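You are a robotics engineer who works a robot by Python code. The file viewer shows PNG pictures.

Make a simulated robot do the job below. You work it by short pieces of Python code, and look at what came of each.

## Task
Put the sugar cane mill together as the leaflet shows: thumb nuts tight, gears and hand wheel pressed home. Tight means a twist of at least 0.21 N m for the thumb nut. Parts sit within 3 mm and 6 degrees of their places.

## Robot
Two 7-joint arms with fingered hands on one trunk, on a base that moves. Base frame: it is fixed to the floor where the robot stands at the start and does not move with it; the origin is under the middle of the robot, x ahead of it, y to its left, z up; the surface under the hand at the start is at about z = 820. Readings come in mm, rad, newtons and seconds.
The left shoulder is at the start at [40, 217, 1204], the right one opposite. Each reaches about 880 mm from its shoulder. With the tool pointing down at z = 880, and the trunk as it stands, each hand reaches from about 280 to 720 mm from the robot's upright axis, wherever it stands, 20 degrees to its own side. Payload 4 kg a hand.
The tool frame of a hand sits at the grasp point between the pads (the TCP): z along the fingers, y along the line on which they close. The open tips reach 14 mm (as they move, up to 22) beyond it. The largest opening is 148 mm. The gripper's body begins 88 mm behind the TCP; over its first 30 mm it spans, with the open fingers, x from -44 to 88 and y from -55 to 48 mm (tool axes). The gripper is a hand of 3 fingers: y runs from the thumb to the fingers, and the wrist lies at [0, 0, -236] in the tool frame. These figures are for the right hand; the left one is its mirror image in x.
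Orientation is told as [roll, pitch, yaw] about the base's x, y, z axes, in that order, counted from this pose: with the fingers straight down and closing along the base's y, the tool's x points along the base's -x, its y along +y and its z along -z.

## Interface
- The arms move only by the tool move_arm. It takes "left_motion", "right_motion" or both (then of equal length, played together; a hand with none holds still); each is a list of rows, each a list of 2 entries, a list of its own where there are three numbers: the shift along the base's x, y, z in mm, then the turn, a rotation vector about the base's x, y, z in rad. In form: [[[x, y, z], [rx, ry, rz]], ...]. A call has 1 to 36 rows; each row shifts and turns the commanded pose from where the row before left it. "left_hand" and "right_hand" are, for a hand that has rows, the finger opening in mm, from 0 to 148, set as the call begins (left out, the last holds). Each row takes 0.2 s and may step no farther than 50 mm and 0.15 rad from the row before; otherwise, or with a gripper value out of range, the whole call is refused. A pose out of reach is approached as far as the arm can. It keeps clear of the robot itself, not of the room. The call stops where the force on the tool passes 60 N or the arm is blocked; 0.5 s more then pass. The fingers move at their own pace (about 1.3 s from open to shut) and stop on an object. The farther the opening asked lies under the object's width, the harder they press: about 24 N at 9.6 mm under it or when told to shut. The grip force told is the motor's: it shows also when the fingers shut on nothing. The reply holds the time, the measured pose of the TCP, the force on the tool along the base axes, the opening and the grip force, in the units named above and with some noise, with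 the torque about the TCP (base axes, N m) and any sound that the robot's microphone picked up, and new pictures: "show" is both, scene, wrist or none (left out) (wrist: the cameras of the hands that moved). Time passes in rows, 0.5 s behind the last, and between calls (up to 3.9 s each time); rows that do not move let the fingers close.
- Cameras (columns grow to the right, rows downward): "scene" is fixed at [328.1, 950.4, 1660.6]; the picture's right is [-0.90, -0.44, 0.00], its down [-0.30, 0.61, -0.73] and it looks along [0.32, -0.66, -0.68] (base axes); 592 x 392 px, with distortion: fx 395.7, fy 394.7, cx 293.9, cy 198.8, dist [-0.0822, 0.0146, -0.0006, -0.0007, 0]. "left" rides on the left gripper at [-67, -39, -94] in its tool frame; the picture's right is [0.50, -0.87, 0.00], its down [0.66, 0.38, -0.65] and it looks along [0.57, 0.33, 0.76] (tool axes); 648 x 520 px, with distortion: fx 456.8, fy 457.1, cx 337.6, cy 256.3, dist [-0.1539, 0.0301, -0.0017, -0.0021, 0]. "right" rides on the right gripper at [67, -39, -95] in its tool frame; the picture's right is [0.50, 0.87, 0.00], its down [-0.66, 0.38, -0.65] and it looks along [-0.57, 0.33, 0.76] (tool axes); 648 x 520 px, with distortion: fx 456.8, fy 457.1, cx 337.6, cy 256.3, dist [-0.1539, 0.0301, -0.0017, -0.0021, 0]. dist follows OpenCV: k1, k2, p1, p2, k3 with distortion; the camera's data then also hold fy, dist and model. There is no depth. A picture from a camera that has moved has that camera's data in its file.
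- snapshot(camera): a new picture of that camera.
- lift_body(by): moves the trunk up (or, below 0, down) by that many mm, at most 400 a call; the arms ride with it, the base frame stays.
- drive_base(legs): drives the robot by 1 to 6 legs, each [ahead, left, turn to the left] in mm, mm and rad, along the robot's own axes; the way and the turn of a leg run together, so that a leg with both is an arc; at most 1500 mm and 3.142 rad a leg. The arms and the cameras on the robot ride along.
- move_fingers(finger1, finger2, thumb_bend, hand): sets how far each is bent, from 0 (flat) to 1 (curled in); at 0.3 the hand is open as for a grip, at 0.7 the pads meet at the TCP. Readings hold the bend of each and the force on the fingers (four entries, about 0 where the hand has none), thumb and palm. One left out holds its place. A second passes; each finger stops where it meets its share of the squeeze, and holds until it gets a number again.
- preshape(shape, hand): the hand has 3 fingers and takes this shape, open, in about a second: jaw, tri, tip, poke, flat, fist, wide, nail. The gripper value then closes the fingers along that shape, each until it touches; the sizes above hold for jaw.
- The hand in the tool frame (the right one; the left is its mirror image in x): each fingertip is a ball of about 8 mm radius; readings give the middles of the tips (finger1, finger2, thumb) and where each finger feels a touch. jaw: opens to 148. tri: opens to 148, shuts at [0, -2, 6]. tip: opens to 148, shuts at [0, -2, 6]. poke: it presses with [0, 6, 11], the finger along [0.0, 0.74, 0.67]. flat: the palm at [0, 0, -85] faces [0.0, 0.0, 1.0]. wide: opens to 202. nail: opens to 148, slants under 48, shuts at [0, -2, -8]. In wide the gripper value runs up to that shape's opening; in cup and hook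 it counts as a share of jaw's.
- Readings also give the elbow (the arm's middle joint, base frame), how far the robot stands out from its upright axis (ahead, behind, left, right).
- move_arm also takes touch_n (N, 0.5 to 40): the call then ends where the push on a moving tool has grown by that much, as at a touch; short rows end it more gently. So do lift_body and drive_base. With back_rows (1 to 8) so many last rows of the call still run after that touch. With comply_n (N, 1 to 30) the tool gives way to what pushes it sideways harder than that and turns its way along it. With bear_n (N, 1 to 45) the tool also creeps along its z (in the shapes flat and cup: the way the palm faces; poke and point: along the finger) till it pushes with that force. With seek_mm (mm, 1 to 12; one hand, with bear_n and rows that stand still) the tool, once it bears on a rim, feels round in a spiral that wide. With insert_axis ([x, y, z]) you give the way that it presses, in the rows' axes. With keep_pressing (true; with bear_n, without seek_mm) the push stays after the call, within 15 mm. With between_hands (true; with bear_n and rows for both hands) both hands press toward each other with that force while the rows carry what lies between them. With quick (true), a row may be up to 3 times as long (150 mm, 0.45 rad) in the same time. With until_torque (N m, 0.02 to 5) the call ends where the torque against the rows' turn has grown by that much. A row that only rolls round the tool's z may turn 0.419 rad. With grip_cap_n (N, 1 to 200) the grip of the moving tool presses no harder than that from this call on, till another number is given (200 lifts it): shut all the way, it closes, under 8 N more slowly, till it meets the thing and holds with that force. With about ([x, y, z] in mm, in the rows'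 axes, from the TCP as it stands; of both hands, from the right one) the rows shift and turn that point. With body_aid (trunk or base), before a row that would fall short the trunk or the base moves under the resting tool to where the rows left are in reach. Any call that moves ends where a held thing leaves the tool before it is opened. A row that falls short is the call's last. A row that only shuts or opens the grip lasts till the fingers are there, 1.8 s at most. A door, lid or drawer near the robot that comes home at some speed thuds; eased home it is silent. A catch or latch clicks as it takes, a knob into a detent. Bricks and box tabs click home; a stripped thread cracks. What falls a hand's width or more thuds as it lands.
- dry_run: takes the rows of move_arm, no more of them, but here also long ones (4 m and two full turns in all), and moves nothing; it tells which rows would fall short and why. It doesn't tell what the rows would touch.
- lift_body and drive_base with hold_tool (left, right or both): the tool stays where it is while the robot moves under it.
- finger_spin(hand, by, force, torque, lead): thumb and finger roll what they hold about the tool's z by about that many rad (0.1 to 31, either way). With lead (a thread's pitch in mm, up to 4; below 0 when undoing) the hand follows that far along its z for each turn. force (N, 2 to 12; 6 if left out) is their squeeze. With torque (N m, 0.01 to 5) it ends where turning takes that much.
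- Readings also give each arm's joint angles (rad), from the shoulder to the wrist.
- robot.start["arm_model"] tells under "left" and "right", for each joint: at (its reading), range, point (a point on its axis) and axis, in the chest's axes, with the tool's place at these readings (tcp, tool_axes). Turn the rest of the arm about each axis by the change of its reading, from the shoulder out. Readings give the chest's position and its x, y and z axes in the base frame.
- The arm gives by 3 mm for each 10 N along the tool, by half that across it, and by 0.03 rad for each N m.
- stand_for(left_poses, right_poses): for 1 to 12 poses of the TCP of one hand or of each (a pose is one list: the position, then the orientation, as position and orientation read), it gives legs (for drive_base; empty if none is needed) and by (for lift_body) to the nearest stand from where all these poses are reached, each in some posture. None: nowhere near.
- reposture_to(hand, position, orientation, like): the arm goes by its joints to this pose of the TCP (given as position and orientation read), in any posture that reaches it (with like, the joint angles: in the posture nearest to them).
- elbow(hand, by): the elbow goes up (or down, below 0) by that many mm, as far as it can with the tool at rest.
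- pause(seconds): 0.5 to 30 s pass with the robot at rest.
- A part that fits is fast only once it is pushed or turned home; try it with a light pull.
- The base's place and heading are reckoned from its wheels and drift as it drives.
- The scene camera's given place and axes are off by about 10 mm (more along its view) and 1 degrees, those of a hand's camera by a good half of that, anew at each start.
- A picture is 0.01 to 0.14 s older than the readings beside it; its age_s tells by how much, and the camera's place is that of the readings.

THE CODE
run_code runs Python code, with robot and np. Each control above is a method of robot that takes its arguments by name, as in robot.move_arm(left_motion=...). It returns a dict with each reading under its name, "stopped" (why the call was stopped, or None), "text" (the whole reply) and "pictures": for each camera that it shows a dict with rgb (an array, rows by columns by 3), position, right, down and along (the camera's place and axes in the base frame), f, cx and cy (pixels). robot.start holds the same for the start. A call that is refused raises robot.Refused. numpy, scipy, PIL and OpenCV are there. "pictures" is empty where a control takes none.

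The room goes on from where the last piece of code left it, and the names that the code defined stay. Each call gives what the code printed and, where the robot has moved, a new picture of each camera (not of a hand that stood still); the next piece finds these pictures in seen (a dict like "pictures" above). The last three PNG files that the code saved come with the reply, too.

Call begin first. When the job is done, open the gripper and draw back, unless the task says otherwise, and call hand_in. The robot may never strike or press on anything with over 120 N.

Request:
begin()

```text
The code runs in /workdir/runs/start0.
t: 0.0
left_position: [335.0, 187.2, 1251.5]
left_orientation: [-0.002, 0.002, 0.0]
left_force: [-0.3, 0.7, 1.0]
left_torque: [-0.01, 0.01, -0.02]
left_finger_gap: 148.0
left_grip_force: 0.0
left_shape: jaw
left_bend: [0.3, 0.3, 0.3]
left_finger forces: [0.1, 0.0, 0.1, 0.0, 0.1, 0.0]
left_fingertips: [[-70.3, 40.3, 6.3], [70.9, 40.3, 5.4], [-0.7, -81.8, 6.3]]
left_joint angles: [2.197, 0.73, -1.363, 1.991, -1.792, 2.44, -1.072]
left_elbow: [273.1, 438.5, 1382.4]
right_position: [429.8, -140.2, 1214.7]
right_orientation: [0.0, 0.002, 0.001]
right_force: [-0.4, -0.4, 0.0]
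right_torque: [-0.03, -0.01, 0.01]
right_finger_gap: 148.0
right_grip_force: 0.1
right_shape: jaw
right_bend: [0.3, 0.3, 0.3]
right_finger forces: [0.0, 0.0, 0.1, 0.1, 0.1, 0.1]
right_fingertips: [[72.0, 40.9, 5.5], [-71.1, 40.5, 6.3], [-0.1, -82.5, 5.9]]
right_joint angles: [2.086, 0.565, -1.485, 1.749, -1.918, 2.316, 1.99]
right_elbow: [321.1, -385.9, 1369.7]
trunk travel left (down, up): [-375.0, 131.0]
robot x, y, heading: [2.0, 0.2, -0.001]
stands out: [513.0, 276.0, 507.0, 452.0]
chest position: [5.0, 1.5, 1202.9]
chest axes: [[1.0, 0.0, -0.0041], [0.0, 1.0, -0.0002], [0.0041, 0.0002, 1.0]]
at 0 s; pictures: scene, right, left
```

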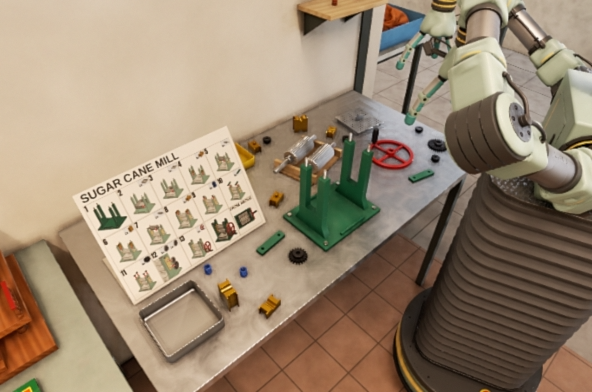

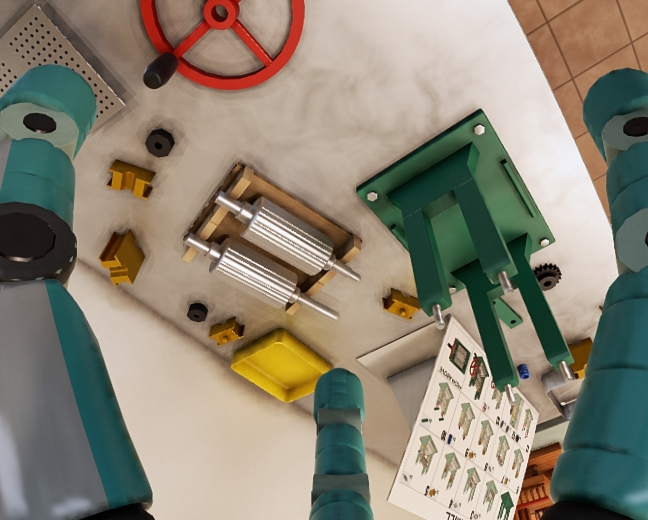

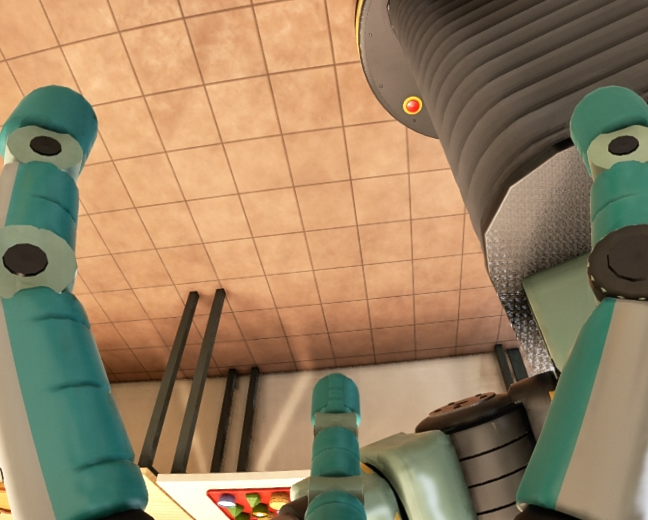

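```python
import numpy as np, cv2, time
from PIL import Image
print(robot.start.keys())
for k,v in robot.start['pictures'].items():
    print(k,{a:(b if a!='rgb' else b.shape) for a,b in v.items()})
print(robot.start['arm_model'])
im=robot.start['pictures']['scene']['rgb']
Image.fromarray(im).resize((1776,1176),Image.LANCZOS).save('s.png')
print([m for m in dir(robot) if not m.startswith('_')])
```

```text
dict_keys(['stopped', 'text', 't', 'left_position', 'left_orientation', 'left_force', 'left_torque', 'left_finger_gap', 'left_grip_force', 'left_shape', 'left_bend', 'left_finger forces', 'left_fingertips', 'left_joint angles', 'left_elbow', 'right_position', 'right_orientation', 'right_force', 'right_torque', 'right_finger_gap', 'right_grip_force', 'right_shape', 'right_bend', 'right_finger forces', 'right_fingertips', 'right_joint angles', 'right_elbow', 'trunk travel left (down, up)', 'robot x, y, heading', 'stands out', 'chest position', 'chest axes', 'pictures', 'arm_model'])
scene {'position': array([ 328.1,  950.4, 1660.6]), 'right': array([-0.8996, -0.4367,  0.    ]), 'down': array([-0.2964,  0.6107, -0.7343]), 'along': array([ 0.3207, -0.6606, -0.6788]), 'f': 395.7, 'cx': 293.9, 'cy': 198.8, 'fy': 394.7, 'dist': array([-0.0822,  0.0146, -0.0006, -0.0007,  0.    ]), 'model': 'radial', 'age_s': 0.124, 'rgb': (392, 592, 3)}
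right {'position': array([ 362.5, -182.1, 1309.3]), 'right': array([-0.5001,  0.866 , -0.    ]), 'down': array([0.6552, 0.3783, 0.6538]), 'along': array([ 0.5662,  0.327 , -0.7566]), 'f': 456.8, 'cx': 337.6, 'cy': 256.3, 'fy': 457.1, 'dist': array([-0.1539,  0.0301, -0.0017, -0.0021,  0.    ]), 'model': 'radial', 'age_s': 0.113, 'rgb': (520, 648, 3)}
left {'position': array([ 401.7,  147.4, 1345.6]), 'right': array([-0.4991, -0.8665,  0.0009]), 'down': array([-0.6545,  0.3777,  0.6549]), 'along': array([-0.5679,  0.3263, -0.7557]), 'f': 456.8, 'cx': 337.6, 'cy': 256.3, 'fy': 457.1, 'dist': array([-0.1539,  0.0301, -0.0017, -0.0021,  0.    ]), 'model': 'radial', 'age_s': 0.103, 'rgb': (520, 648, 3)}
{'left': {'at': [2.19772, 0.72867, -1.36258, 1.9909, -1.79228, 2.43962, -1.07128], 'range': [[-1.15192, 2.96706], [-0.40143, 2.56563], [-2.56563, 2.56563], [0.03491, 2.51327], [-2.86234, 2.86234], [-2.86234, 2.86234], [-3.00197, 3.00197]], 'point': [[35.1, 146.1, 1.0], [35.1, 216.3, 1.0], [101.1, 289.2, 49.3], [267.2, 437.5, 178.4], [299.7, 363.4, 226.0], [323.0, 186.2, 287.1], [323.3, 186.2, 232.1]], 'axis': [[0.0, -1.0, -0.0002], [-0.59, -0.0002, 0.8074], [-0.6023, -0.6658, -0.4403], [0.6884, -0.154, -0.7088], [-0.1234, 0.9381, -0.3237], [0.4112, 0.7606, 0.5024], [-0.0063, 0.0005, 1.0]], 'slides': [False, False, False, False, False, False, False], 'tcp': [324.5, 186.1, 51.5], 'tool_axes': [[-1.0, -0.0006, -0.0063], [-0.0006, 1.0, -0.0005], [0.0063, -0.0005, -1.0]]}, 'right': {'at': [2.08619, 0.56461, -1.4844, 1.7483, -1.91777, 2.3157, 1.98985], 'range': [[-1.15192, 2.96706], [-0.40143, 2.56563], [-2.56563, 2.56563], [0.03491, 2.51327], [-2.86234, 2.86234], [-2.86234, 2.86234], [-3.00197, 3.00197]], 'point': [[35.1, -146.7, 0.9], [35.1, -216.9, 0.9], [115.5, -275.5, 46.9], [315.6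, -387.0, 164.3], [364.7, -316.4, 201.6], [418.3, -142.1, 250.8], [418.7, -142.1, 195.8]], 'axis': [[0.0, -1.0, -0.0002], [0.4965, 0.0002, -0.8681], [0.7333, -0.5352, 0.4193], [-0.5347, -0.0731, 0.8419], [0.2839, 0.9228, 0.2604], [-0.3487, 0.7911, -0.5026], [0.0073, 0.0002, -1.0]], 'slides': [False, False, False, False, False, False, False], 'tcp': [420.1, -142.0, 15.1], 'tool_axes': [[-1.0, 0.0, -0.0073], [0.0, 1.0, 0.0002], [0.0073, 0.0002, -1.0]]}}
['Refused', 'start']
at 0 s; pictures: s.png
```

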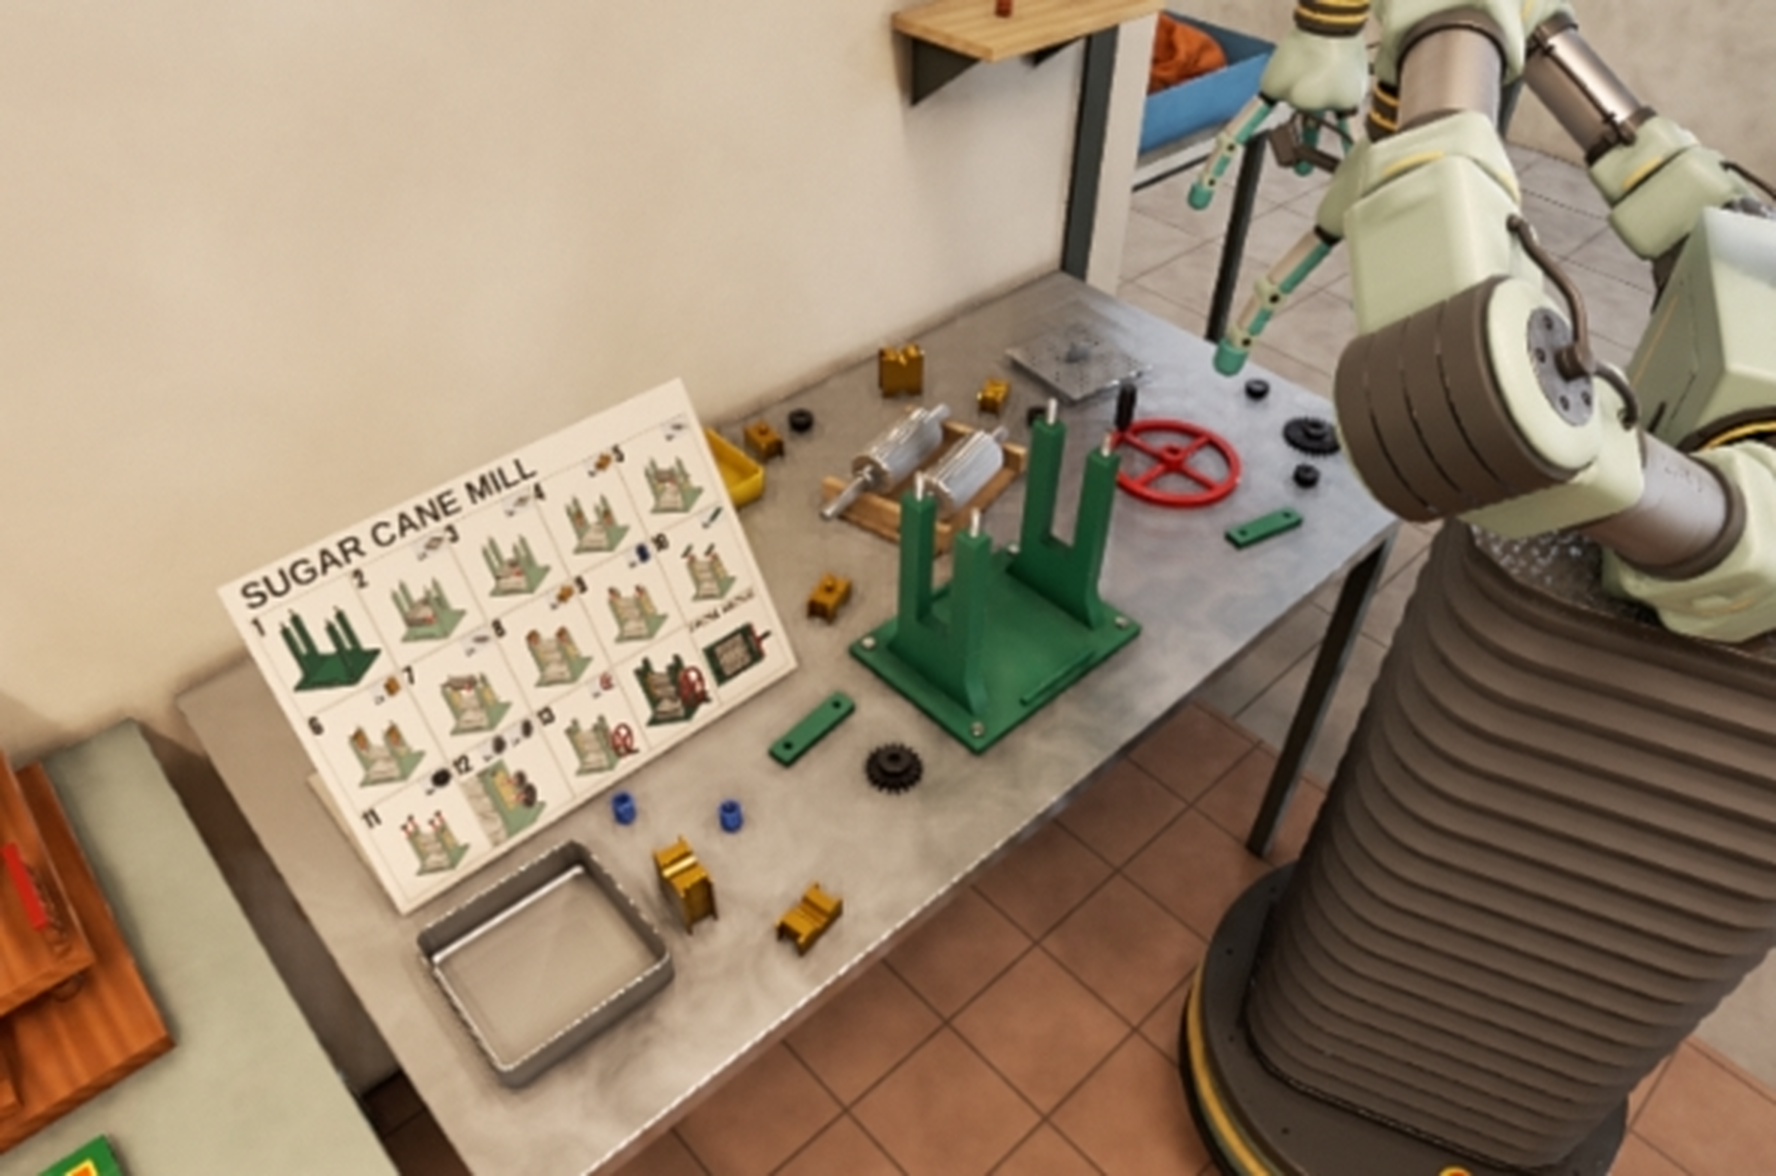

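```python
lib = r'''
import numpy as np, cv2, time, pickle
from PIL import Image, ImageDraw
from scipy.spatial.transform import Rotation as Rot
np.set_printoptions(precision=3, suppress=True, linewidth=160)
R0=np.diag([-1.,1,-1])
def rpy2R(o): return Rot.from_euler('xyz',o).as_matrix()@R0
def R2rpy(R): return Rot.from_matrix(R@R0).as_euler('xyz')
def rv(v): return Rot.from_rotvec(v).as_matrix()
def Rz(a): return rv([0,0,a])
def Ry(a): return rv([0,a,0])
def Rx(a): return rv([a,0,0])
def unit(v):
    v=np.array(v,float); return v/np.linalg.norm(v)
def Kd(p): return np.array([[p['f'],0,p['cx']],[0,p['fy'],p['cy']],[0,0,1.]]),np.array(p['dist'],float)
def camR(p):
    M=np.array([p['right'],p['down'],p['along']],float).T
    U,S,V=np.linalg.svd(M); return U@V
def ray(p,uv):
    K,d=Kd(p)
    n=cv2.undistortPointsIter(np.array(uv,float).reshape(-1,1,2),K,d,None,None,(3,50,1e-9)).reshape(-1,2)
    v=np.c_[n,np.ones(len(n))]@camR(p).T
    return v/np.linalg.norm(v,axis=1)[:,None]
def onz(p,uv,z):
    r=ray(p,uv); o=np.array(p['position'],float)
    out=o+r*((z-o[2])/r[:,2])[:,None]
    return out[0] if np.ndim(uv)==1 else out
def onplane(p,uv,pt,n):
    r=ray(p,uv); o=np.array(p['position'],float); n=np.array(n,float)
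    out=o+r*(((np.array(pt)-o)@n)/(r@n))[:,None]
    return out[0] if np.ndim(uv)==1 else out
def proj(p,X):
    K,d=Kd(p); X=np.array(X,float)
    Xc=(X.reshape(-1,3)-np.array(p['position']))@camR(p)
    uv=cv2.projectPoints(Xc.reshape(-1,1,3),np.zeros(3),np.zeros(3),K,d)[0].reshape(-1,2)
    return uv[0] if X.ndim==1 else uv
def tri(obs):
    A=np.zeros((3,3));b=np.zeros(3);L=[]
    for p,uv in obs:
        r=ray(p,uv)[0];o=np.array(p['position'],float);M=np.eye(3)-np.outer(r,r);A+=M;b+=M@o;L.append((M,o))
    X=np.linalg.solve(A,b)
    return X,np.array([np.linalg.norm(M@(X-o)) for M,o in L])
def crop(p,box,s,name,grid=0,marks=None):
    im=p['rgb'] if isinstance(p,dict) else p
    x0,y0,x1,y1=[int(v) for v in box]
    I=Image.fromarray(im).crop((x0,y0,x1,y1)).resize((int((x1-x0)*s),int((y1-y0)*s)),Image.BICUBIC)
    D=ImageDraw.Draw(I)
    if grid:
        for x in range((x0//grid+1)*grid,x1,grid):
            D.line([((x-x0+.5)*s,0),((x-x0+.5)*s,8)],fill=(255,255,0)); D.text(((x-x0+.5)*s+2,8),str(x),fill=(255,255,0))
            for y in range((y0//grid+1)*grid,y1,grid):
                X,Y=(x-x0+.5)*s,(y-y0+.5)*s; D.ellipse([X-1,Y-1,X+1,Y+1],fill=(0,255,255))
        for y in range((y0//grid+1)*grid,y1,grid):
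            D.line([(0,(y-y0+.5)*s),(8,(y-y0+.5)*s)],fill=(255,255,0)); D.text((10,(y-y0+.5)*s-5),str(y),fill=(255,255,0))
    if marks is not None:
        for u,v in np.array(marks).reshape(-1,2):
            X,Y=(u-x0+.5)*s,(v-y0+.5)*s; D.ellipse([X-2,Y-2,X+2,Y+2],fill=(255,0,255))
    if name: I.save(name)
    return I
'''
open('lib.py','w').write(lib); exec(lib)
S=robot.start['pictures']['scene']
pts={'leaf_bl':(405,912),'leaf_br':(797,665),'tray':(545,975),'brass1':(690,915),'brass2':(810,930),'blue1':(624,815),'blue2':(731,822),'bar1':(812,732),'gear1':(894,772),'brass3':(828,605),'fr1':(978,755),'fr2':(1140,635),'fr3':(850,655),'wheel':(1175,470),'bar2':(1263,530),'nut1':(1305,478),'gear2':(1311,440),'nut2':(1256,392),'sieve':(1078,362),'brass4':(993,402),'brass5':(902,385),'nut3':(800,423),'brass6':(764,448),'nut4':(1038,420),'tab1':(1062,272),'tab2':(1398,525),'tab3':(178,695),'tab4':(585,1175)}
for k,v in pts.items(): print(k,onz(S,np.array(v)/3-0.33,820))
```

```text
leaf_bl [911.469 647.64  820.   ]
leaf_br [758.124 257.467 820.   ]
tray [772.292 641.557 820.   ]
brass1 [699.493 544.234 820.   ]
brass2 [605.185 513.402 820.   ]
blue1 [805.953 484.211 820.   ]
blue2 [717.866 449.163 820.   ]
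bar1 [703.599 327.429 820.   ]
gear1 [614.537 336.996 820.   ]
brass3 [771.104 167.587 820.   ]
fr1 [553.976 285.679 820.   ]
fr2 [466.178  69.215 820.   ]
fr3 [717.533 222.393 820.   ]
wheel [ 510.175 -220.52   820.   ]
bar2 [ 389.852 -154.445  820.   ]
nut1 [ 365.698 -274.439  820.   ]
gear2 [ 374.144 -357.238  820.   ]
nut2 [ 460.364 -434.766  820.   ]
sieve [ 693.138 -400.216  820.   ]
brass4 [ 759.285 -259.784  820.   ]
brass5 [ 880.448 -244.905  820.   ]
nut3 [ 957.568 -110.861  820.   ]
brass6 [971.08  -45.155 820.   ]
nut4 [ 693.523 -246.9    820.   ]
tab1 [ 797.921 -634.126  820.   ]
tab2 [ 251.057 -232.61   820.   ]
tab3 [1286.163  562.631  820.   ]
tab4 [652.274 755.315 820.   ]
at 0 s; pictures: none, as the robot has not moved
```

```python
lib2 = r'''
st=dict(robot.start)
PICS={}
def upd(r):
    global st
    if 'right_position' in r or 'left_position' in r: st.update({k:v for k,v in r.items()})
    return r
def pos(h): return np.array(st[h+'_position'],float)
def ori(h): return rpy2R(st[h+'_orientation'])
def brief(h,r=None):
    r=r or st
    print(h[0],'t',r.get('t'),'p',np.round(r[h+'_position'],1),'o',np.array(r[h+'_orientation']),'F',np.array(r[h+'_force']),'T',np.array(r[h+'_torque']),'gap',r[h+'_finger_gap'],'g',r[h+'_grip_force'],'stop:',r.get('stopped'))
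def extra(r):
    ks=[k for k in r.keys() if k not in robot.start.keys()]
    return {k:r[k] for k in ks}
def rows_to(p0,Ra,p1,Rb,step=40,ang=0.14,nmin=1):
    d=np.array(p1,float)-p0; w=Rot.from_matrix(Rb@Ra.T).as_rotvec()
    n=int(max(nmin,np.ceil(np.linalg.norm(d)/step),np.ceil(np.linalg.norm(w)/ang)))
    return [[list(map(float,d/n)),list(map(float,w/n))] for i in range(n)]
Z=[[0.,0.,0.],[0.,0.,0.]]
def arm(h,rows,gap=None,quiet=False,**kw):
    a={h+'_motion':rows}
    if gap is not None: a[h+'_hand']=gap
    r=upd(robot.move_arm(**a,**kw))
    if not quiet:
        brief(h,r); e=extra(r)
        if e: print('   ',e)
    return r
def dry(h,p,R=None):
    R=ori(h) if R is None else R
    rows=rows_to(pos(h),ori(h),p,R,step=60,ang=0.2)
    if len(rows)>36: rows=rows_to(pos(h),ori(h),p,R,step=200,ang=0.5)
    return robot.dry_run(**{h+'_motion':rows})
def go(h,p=None,R=None,step=40,ang=0.14,gap=None,quiet=False,**kw):
    p=pos(h) if p is None else np.array(p,float); R=ori(h) if R is None else R
    rows=rows_to(pos(h),ori(h),p,R,step,ang)
    for i in range(0,len(rows),36):
        r=arm(h,rows[i:i+36],gap=gap,quiet=quiet or i+36<len(rows),**kw)
        if r['stopped']:
            print('STOP',r['stopped']); break
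    return r
def shift(h,d,step=30,gap=None,quiet=False,**kw):
    d=np.array(d,float); n=int(max(1,np.ceil(np.linalg.norm(d)/step)))
    return arm(h,[[list(map(float,d/n)),[0.,0.,0.]]]*n,gap=gap,quiet=quiet,**kw)
def snap(c,name=None):
    r=robot.snapshot(camera=c); p=r['pictures'][c]; upd(r)
    if name:
        p=dict(p); p['st']={k:v for k,v in st.items() if k not in('pictures','text','arm_model')}; PICS[name]=p
    return p
CAM={'right':(np.array([67,-39,-95.]),np.array([[0.5,0.866,0],[-0.6552,0.3783,-0.6538],[-0.5662,0.327,0.7566]]).T),
     'left':(np.array([-67,-39,-94.]),np.array([[0.5,-0.866,0],[0.6552,0.3783,-0.6538],[0.5662,0.327,0.7566]]).T)}
def campose(h,cpos,target,up=(0,0,1),roll=0):
    a=unit(np.array(target,float)-cpos); r=unit(np.cross(a,up)); d=np.cross(a,r)
    Rc=np.array([r,d,a]).T@Rz(roll)
    U,S_,V=np.linalg.svd(CAM[h][1]); Rt=Rc@(U@V).T
    return np.array(cpos)-Rt@CAM[h][0],Rt
'''
open('lib2.py','w').write(lib2); exec(lib2)
bl=np.array([911.5,647.6,820]);br=np.array([758,257.5,820]); e=unit(br-bl); nb=np.array([-e[1],e[0],0])
print(e,nb)
for lean in [20,30,35,40,45,50]:
    u=nb*np.sin(np.radians(lean))+np.array([0,0,1])*np.cos(np.radians(lean)); n=np.cross(e,u)
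    T=onplane(S,np.array([(220,585),(680,378)])/3-.33,bl,n)
    print(lean,[( round((t-bl)@e),round((t-bl)@u)) for t in T])
r=robot.snapshot(camera='left'); print(r.keys(), r['text'])
```

```text
[-0.366 -0.931  0.   ] [ 0.931 -0.366  0.   ]
20 [(-2, 312), (395, 310)]
30 [(2, 302), (421, 299)]
35 [(4, 301), (434, 298)]
40 [(6, 301), (447, 299)]
45 [(8, 305), (460, 302)]
50 [(9, 310), (474, 307)]
dict_keys(['stopped', 'text', 'taken', 'pictures']) taken
at 0 s; pictures: none, as the robot has not moved
```

```python
Lu=nb*0.5+np.array([0,0,0.866]); Le=e; Ln=np.cross(Le,Lu); L0=bl.copy()
def LP(a,b): return L0+a*Le+b*Lu
c=LP(210,150); print(c,Ln)
for roll in np.radians([0,45,90,135,180,-135,-90,-45]):
    p,R=campose('left',c+Ln*340,c,roll=roll)
    print(round(np.degrees(roll)),p,'z',R[:,2],'rpy',R2rpy(R),'wrist',p-236*R[:,2])
    print('   ',dry('left',p,R)['text'][:400])
```

```text
[904.397 424.722 949.9  ] [-0.806  0.317  0.5  ]
0 [ 729.975  493.645 1061.423] z [ 0.914 -0.36   0.188] rpy [-1.936 -1.017  1.511] wrist [ 514.28   578.525 1017.071]
    every row is in reach
left fingertips at the last pose, as now bent (base frame): [[753.0, 559.0, 1104.0], [748.0, 485.0, 983.0], [701.0, 427.0, 1104.0]]
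45 [ 728.926  491.84  1060.876] z [ 0.656 -0.755  0.022] rpy [ 1.733 -1.433 -2.587] wrist [ 574.215  669.979 1055.669]
    left hand would fall short: row 9, 10 (row 9: joint 7 at its end (1 is at the shoulder); short by 41.0 mm and 0.14 rad; no clear posture reaches the last pose from here; it does with the base 71.0 mm ahead and 71.0 to the left and the trunk moved by -150.0; with body_aid the robot looks for a place from which the rows are in reach)
left fingertips at the last pose, as now bent (base frame): [[753.
90 [ 727.668  491.247 1059.226] z [ 0.37  -0.848 -0.378] rpy [ 0.998 -0.798 -2.297] wrist [ 640.275  691.462 1148.515]
    left hand would fall short: row 8, 9, 10, 11 (row 8: joint 7 at its end (1 is at the shoulder); short by 21.0 mm and 0.087 rad; no clear posture reaches the last pose from here; it does with the base 141.0 mm ahead and 141.0 to the left; with body_aid the robot looks for a place from which the rows are in reach)
left fingertips at the last pose, as now bent (base frame): [[728.0, 452.0, 1133.0], [
135 [ 726.94   492.213 1057.439] z [ 0.225 -0.585 -0.779] rpy [ 0.655 -0.189 -2.534] wrist [ 673.763  630.389 1241.221]
    left hand would fall short: row 8, 9, 10, 11, 12, 13 (row 8: joint 7 at its end (1 is at the shoulder); short by 13.0 mm and 0.052 rad; no clear posture reaches the last pose from here; it does with the base 200.0 mm ahead and 0.0 to the left; with body_aid the robot looks for a place from which the rows are in reach)
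left fingertips at the last pose, as now bent (base frame): [[691.0, 425.0, 1092
180 [ 727.167  494.171 1056.563] z [ 0.306 -0.12  -0.945] rpy [ 0.172  0.288 -2.968] wrist [ 655.063  522.536 1279.481]
    left hand would fall short: row 9, 10, 11, 12, 13, 14, 15 (row 9: joint 7 at its end (1 is at the shoulder); short by 35.0 mm and 0.209 rad; no clear posture reaches the last pose from here; it does with the base 71.0 mm ahead and 71.0 to the left; it does with the tool turned by [0.401, -0.297, 0.175] rad about the base axes; with body_aid the robot looks for a place from which the rows are in re
-135 [ 728.216  495.975 1057.11 ] z [ 0.564  0.275 -0.779] rpy [-0.536  0.438  2.645] wrist [ 595.129  431.082 1240.883]
    every row is in reach
left fingertips at the last pose, as now bent (base frame): [[664.0, 493.0, 1004.0], [778.0, 432.0, 1064.0], [748.0, 568.0, 1091.0]]
-90 [ 729.473  496.568 1058.76 ] z [ 0.849  0.369 -0.378] rpy [-1.178  0.15   2.042] wrist [ 529.069  409.6   1148.037]
    left hand would fall short: row 11, 12 (row 11: joint 5 at its end (1 is at the shoulder); short by 7.0 mm and 0.035 rad; another posture of the arm reaches the last pose; with body_aid the robot looks for a place from which the rows are in reach)
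left fingertips at the last pose, as now bent (base frame): [[690.0, 549.0, 1009.0], [754.0, 423.0, 1030.0], [756.0, 523.0, 1132.0]]
-45 [ 730.202  495.603 1060.547] z [0.994 0.106 0.022] rpy [-1.595 -0.388  1.686] wrist [ 495.58   470.672 1055.332]
    every row is in reach
left fingertips at the last pose, as now bent (base frame): [[726.0, 576.0, 1050.0], [741.0, 445.0, 997.0], [736.0, 464.0, 1138.0]]
at 0 s; pictures: scene
```

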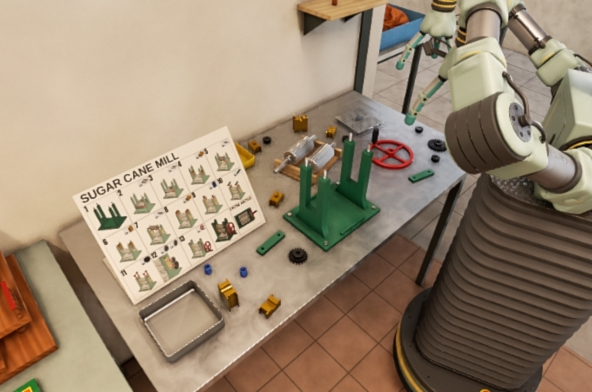

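```python
p,R=campose('left',c+Ln*340,c,roll=0)
print(dry('left',p+[-40,0,130],R)['text'][:300])
go('left',p+[-40,0,130],R)
go('left',p,R)
print(st['left_joint angles'],st['left_elbow'])
P=snap('left','leaf0'); crop(P,(0,0,648,520),2.5,'a.png')
```

```text
every row is in reach
left fingertips at the last pose, as now bent (base frame): [[712.0, 559.0, 1234.0], [708.0, 485.0, 1113.0], [660.0, 427.0, 1234.0]]
l t 3.3 p [ 687.9  495.6 1190.5] o [-1.931 -1.016  1.503] F [-0.4 -0.9  0.5] T [-0.01 -0.02  0.03] gap 148.0 g 0.0 stop: None
    {"left joints allow a turn about the tool's z of": [0.524, -6.283]}
l t 5.6 p [ 730.2  492.3 1063.3] o [-1.941 -1.014  1.518] F [0.9 0.1 0.1] T [ 0.01  0.01 -0.01] gap 148.0 g 0.0 stop: None
    {"left joints allow a turn about the tool's z of": [0.0, -6.283]}
[0.789, 0.747, -0.248, 0.801, -0.862, 0.85, -2.988] [251.0, 456.3, 1033.5]
at 6 s; pictures: scene, left, a.png
```

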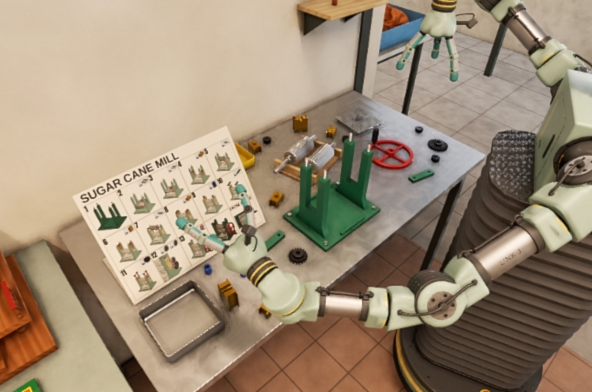

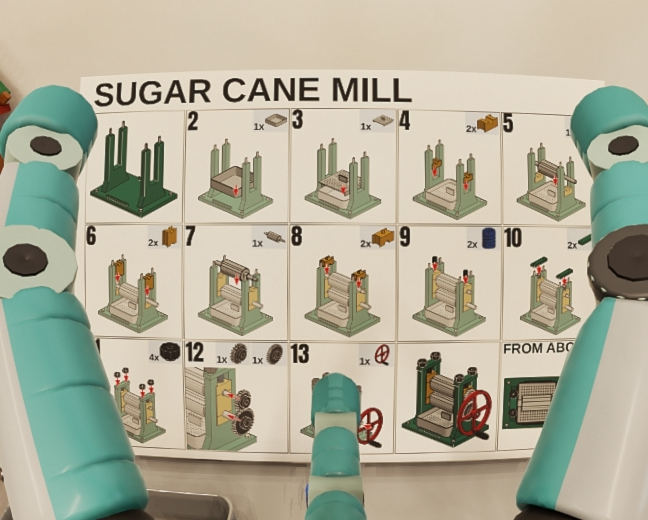

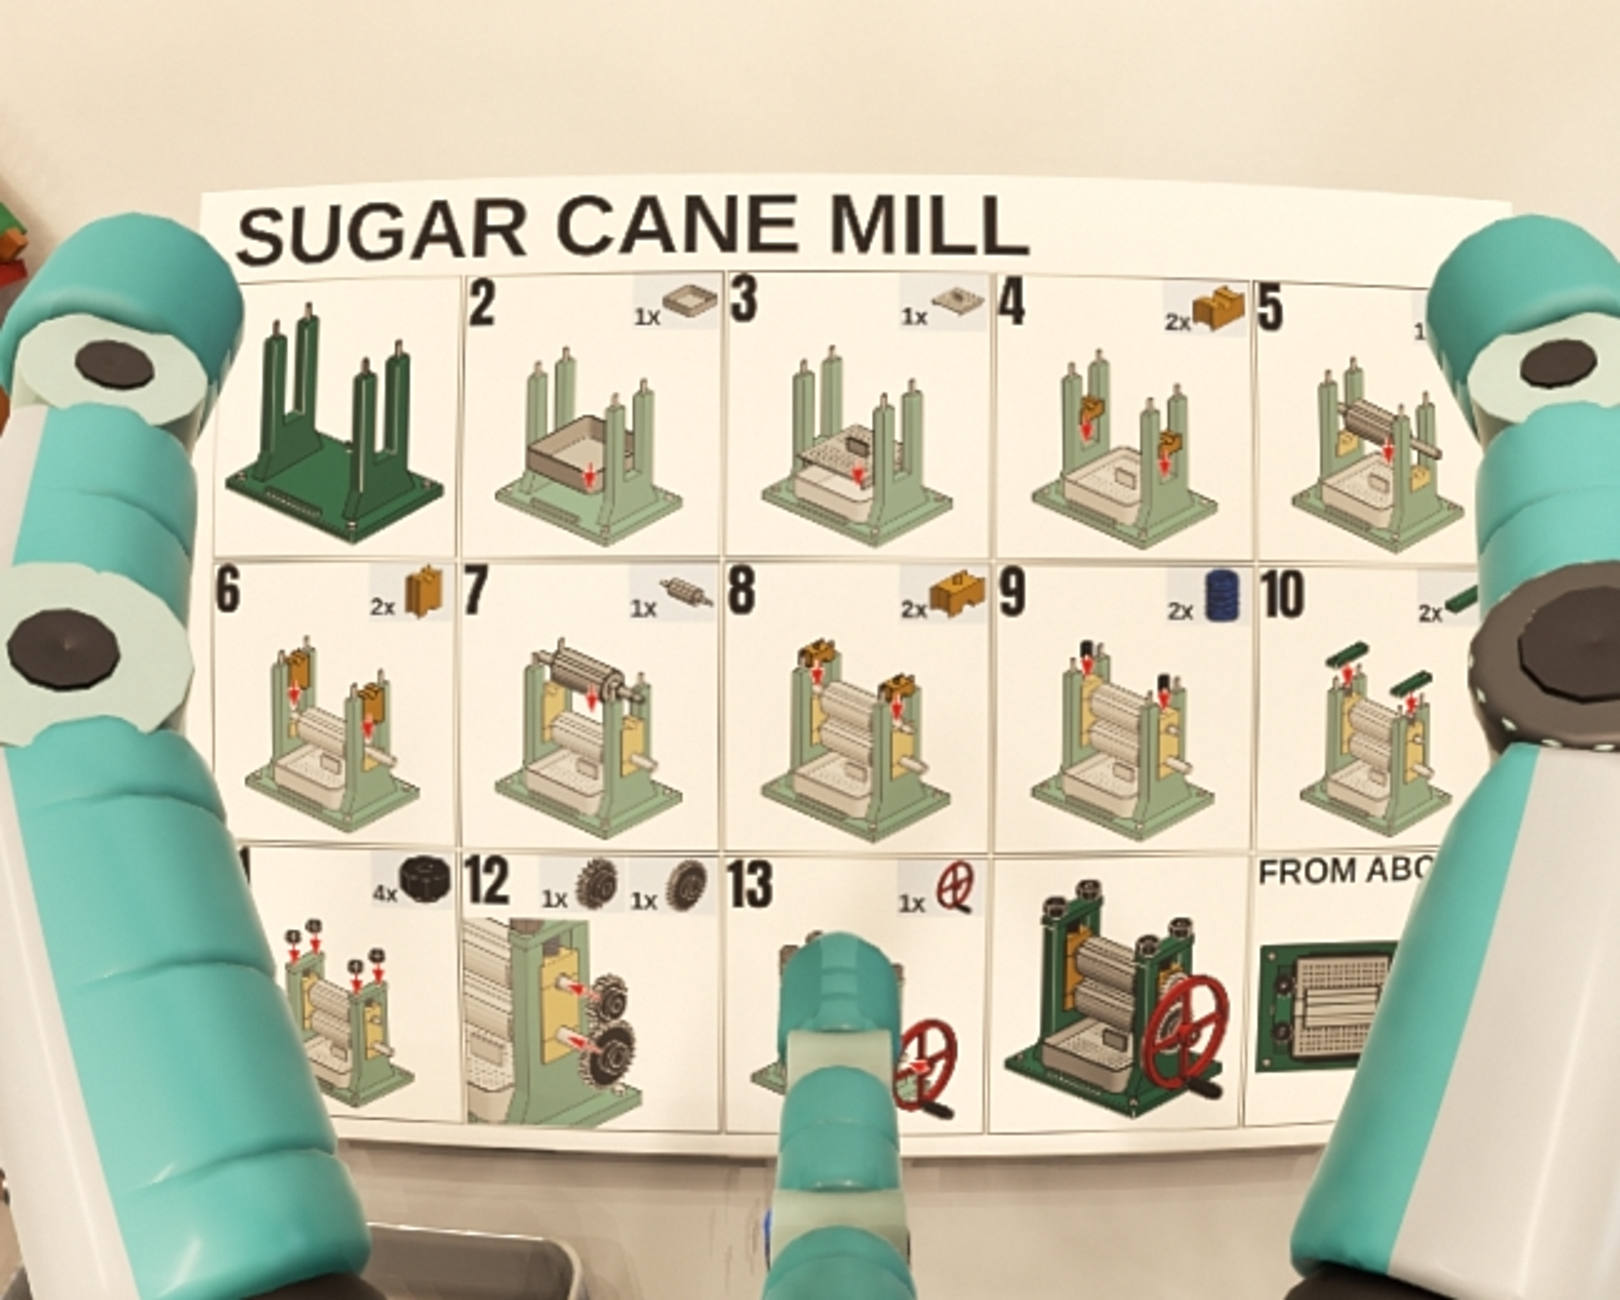

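```python
for a,b in [(125,190),(290,190),(335,150),(335,70),(170,70),(80,110)]:
    cc=LP(a,b-20)
    p,R=campose('left',cc+Ln*235+Lu*20,cc,roll=-0.25)
    t=dry('left',p,R)['text']
    print(a,b,p,t[:330])
```

```text
125 190 [ 859.521  534.75  1034.583] left hand would fall short: row 1, 2, 3 (row 1: joint 7 at its end (1 is at the shoulder); short by 14.0 mm and 0.017 rad; no clear posture reaches the last pose from here; it does with the base 71.0 mm ahead and 71.0 to the left and the trunk moved by -150.0; with body_aid the robot looks for a place from which the rows are in 
290 190 [ 799.105  381.209 1034.583] every row is in reach
left fingertips at the last pose, as now bent (base frame): [[819.0, 455.0, 1061.0], [808.0, 361.0, 955.0], [788.0, 320.0, 1089.0]]
335 150 [764.016 346.658 999.943] every row is in reach
left fingertips at the last pose, as now bent (base frame): [[784.0, 421.0, 1027.0], [773.0, 327.0, 921.0], [752.0, 285.0, 1055.0]]
335 70 [726.794 361.304 930.663] every row is in reach
left fingertips at the last pose, as now bent (base frame): [[746.0, 436.0, 957.0], [736.0, 342.0, 851.0], [715.0, 300.0, 985.0]]
170 70 [787.211 514.845 930.663] left hand would fall short: row 1, 2, 3 (row 1: joint 7 at its end (1 is at the shoulder); short by 6.0 mm and 0.0 rad; the last pose is in reach with the trunk moved by -150.0 mm; with body_aid the robot looks for a place from which the rows are in reach)
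left fingertips at the last pose, as now bent (base frame): [[807.0, 589.
80 110 [838.777 591.271 965.303] left hand would fall short: row 1, 2, 3 (row 1: joint 7 at its end (1 is at the shoulder); short by 37.0 mm and 0.035 rad; no clear posture reaches the last pose from here; it does with the base 141.0 mm ahead and 141.0 to the left; with body_aid the robot looks for a place from which the rows are in reach)
left fingertips at th
at 6 s; pictures: scene
```

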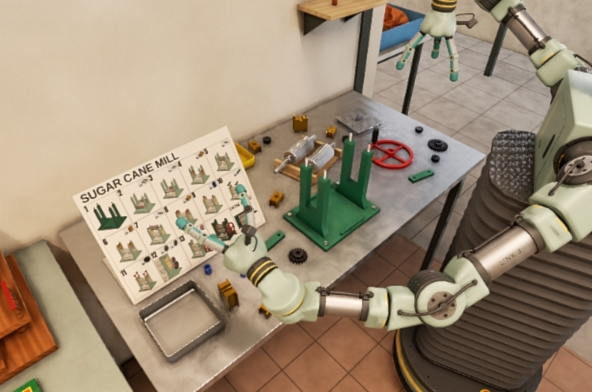

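```python
def leafview(a,b,name,dist=240,upo=20,roll=-0.3,side=0):
    cc=LP(a,b)
    p,R=campose('left',cc+Ln*dist+Lu*upo+Le*side,cc,roll=roll)
    t=dry('left',p,R)['text']
    if 'every row' not in t: print(t); return
    go('left',p,R); return snap('left',name)
def rect(P,box,s,name):
    a0,b0,a1,b1=box
    A,B=np.meshgrid(np.arange(a0,a1,1/s),np.arange(b1,b0,-1/s))
    X=L0+A[...,None]*Le+B[...,None]*Lu
    uv=proj(P,X.reshape(-1,3)).reshape(A.shape+(2,)).astype(np.float32)
    Image.fromarray(cv2.remap(P['rgb'],uv[...,0],uv[...,1],cv2.INTER_CUBIC)).save(name)
P=leafview(320,150,'leaf1'); rect(P,(220,80,430,280),7,'a.png')
P=leafview(200,150,'leaf2',side=30); 
if P: rect(P,(70,80,300,280),7,'b.png')
```

```text
l t 7.0 p [ 774.2  357.2 1018.5] o [-1.692 -0.8    1.481] F [ 0.5 -0.5  0.3] T [0.01 0.   0.01] gap 148.0 g 0.0 stop: None
    {"left joints allow a turn about the tool's z of": [2.793, -6.283]}
l t 8.4 p [ 814.   456.3 1020.1] o [-1.692 -0.8    1.622] F [-0.1  0.   0.7] T [ 0.01  0.02 -0.02] gap 148.0 g 0.1 stop: None
    {"left joints allow a turn about the tool's z of": [0.524, -6.283]}
at 8 s; pictures: scene, left, a.png, b.png
```

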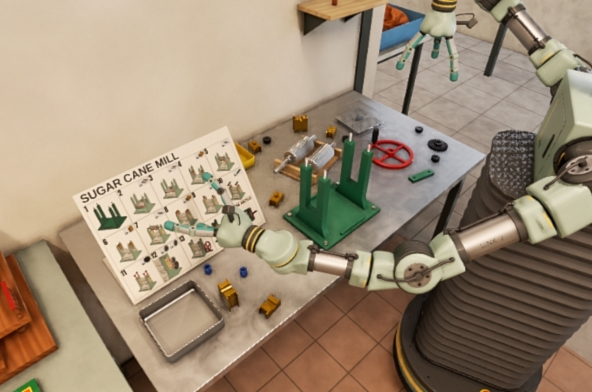

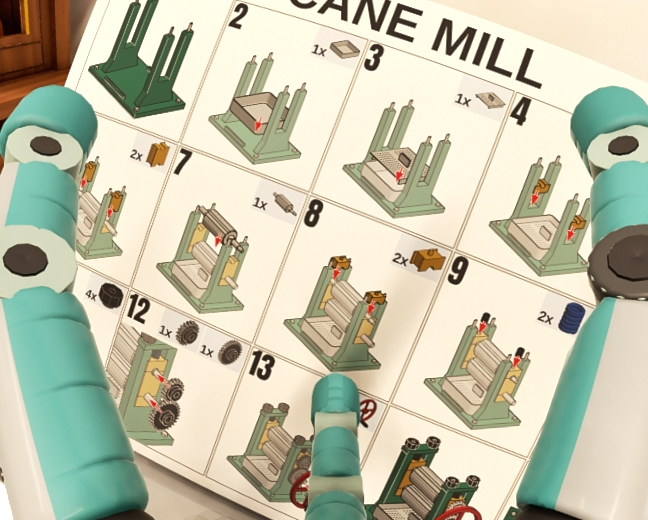

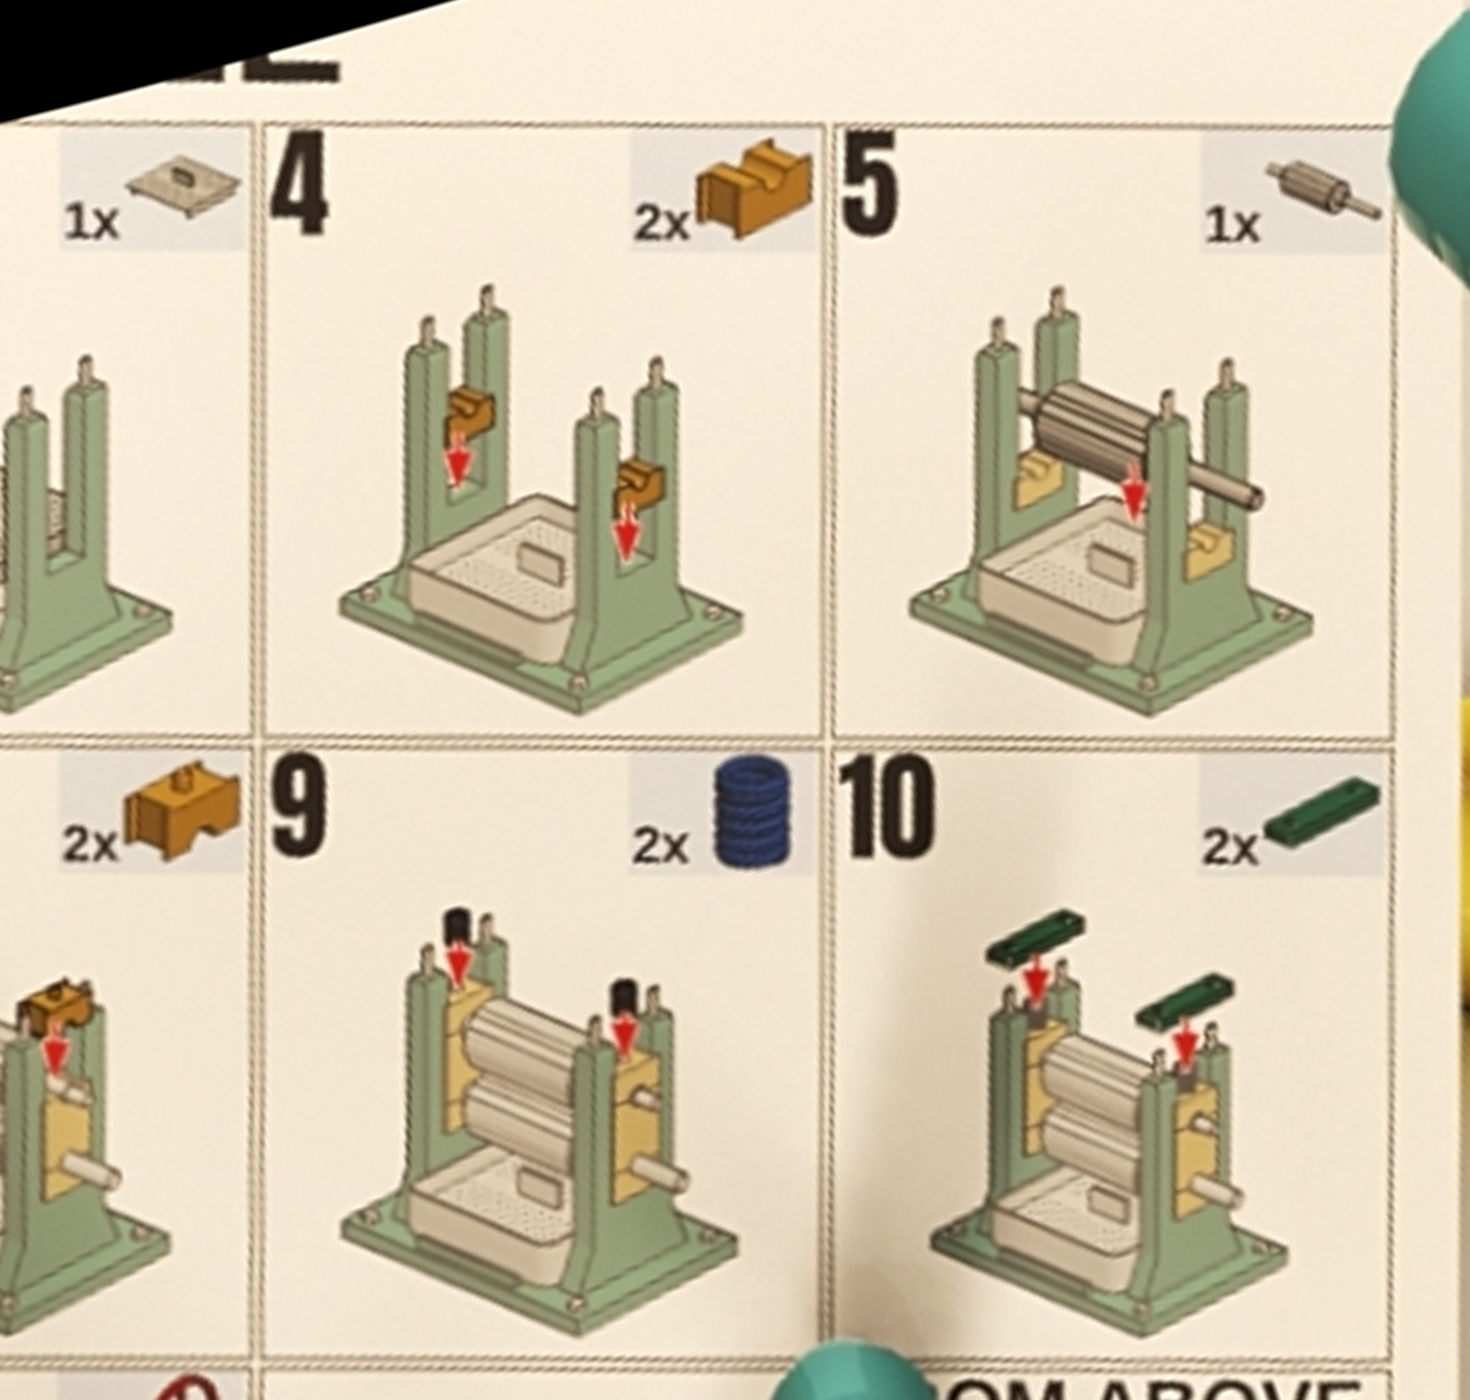

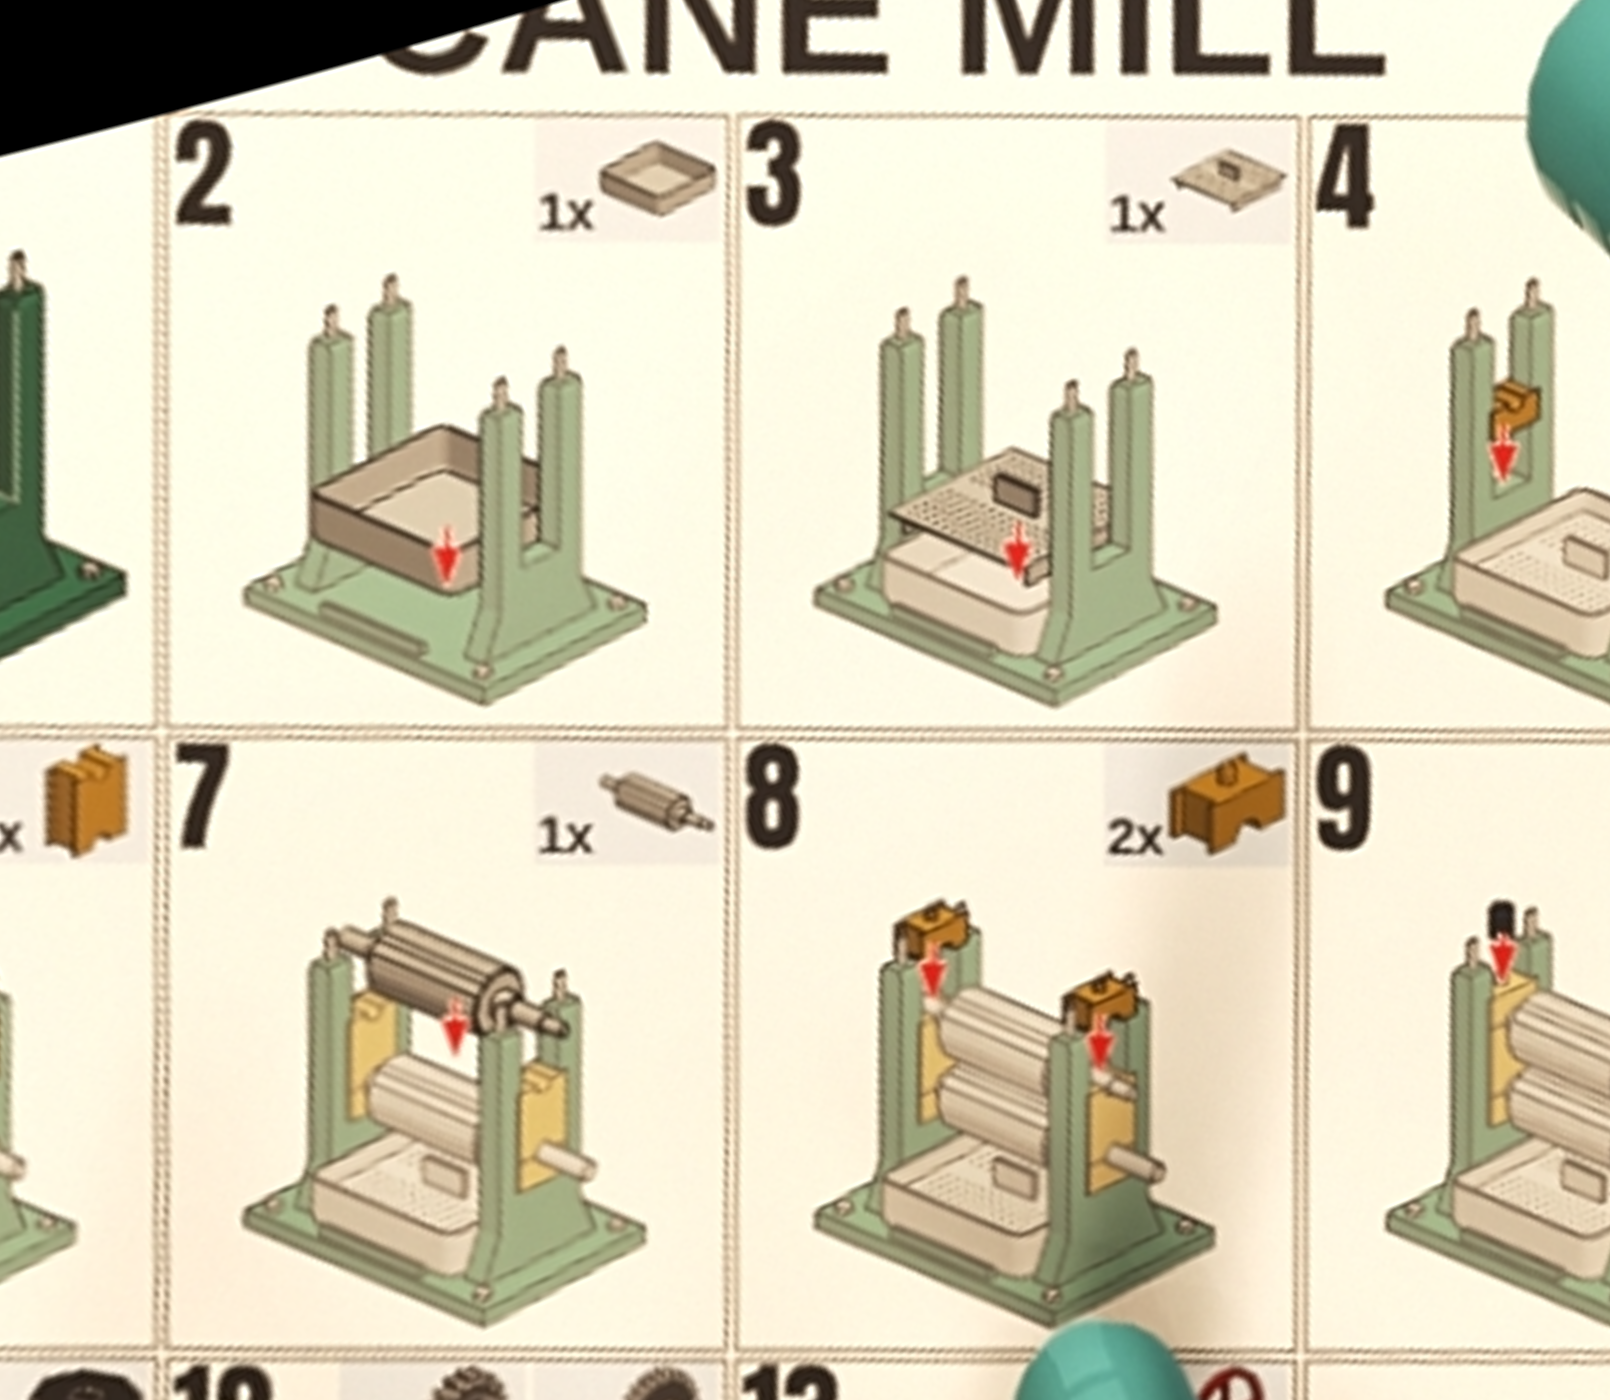

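```python
P=leafview(180,40,'leaf3',dist=230,upo=90,roll=-0.3,side=30); 
if P: rect(P,(70,0,290,110),8,'a.png')
P=leafview(320,30,'leaf4',dist=230,upo=100,roll=-0.3,side=-20); 
if P: rect(P,(220,0,430,110),8,'b.png')
```

```text
l t 9.6 p [786.3 488.3 956. ] o [-1.289 -0.831  1.379] F [ 0.4  1.  -0.6] T [ 0.04 -0.03  0.03] gap 148.0 g 0.0 stop: None
    {"left joints allow a turn about the tool's z of": [2.443, -6.283]}
l t 10.8 p [744.6 384.  951.9] o [-1.207 -0.836  0.992] F [ 0.1 -0.1 -0.8] T [0.03 0.01 0.  ] gap 148.0 g 0.1 stop: None
    {"left joints allow a turn about the tool's z of": [1.396, -6.283]}
at 11 s; pictures: scene, left, a.png, b.png
```

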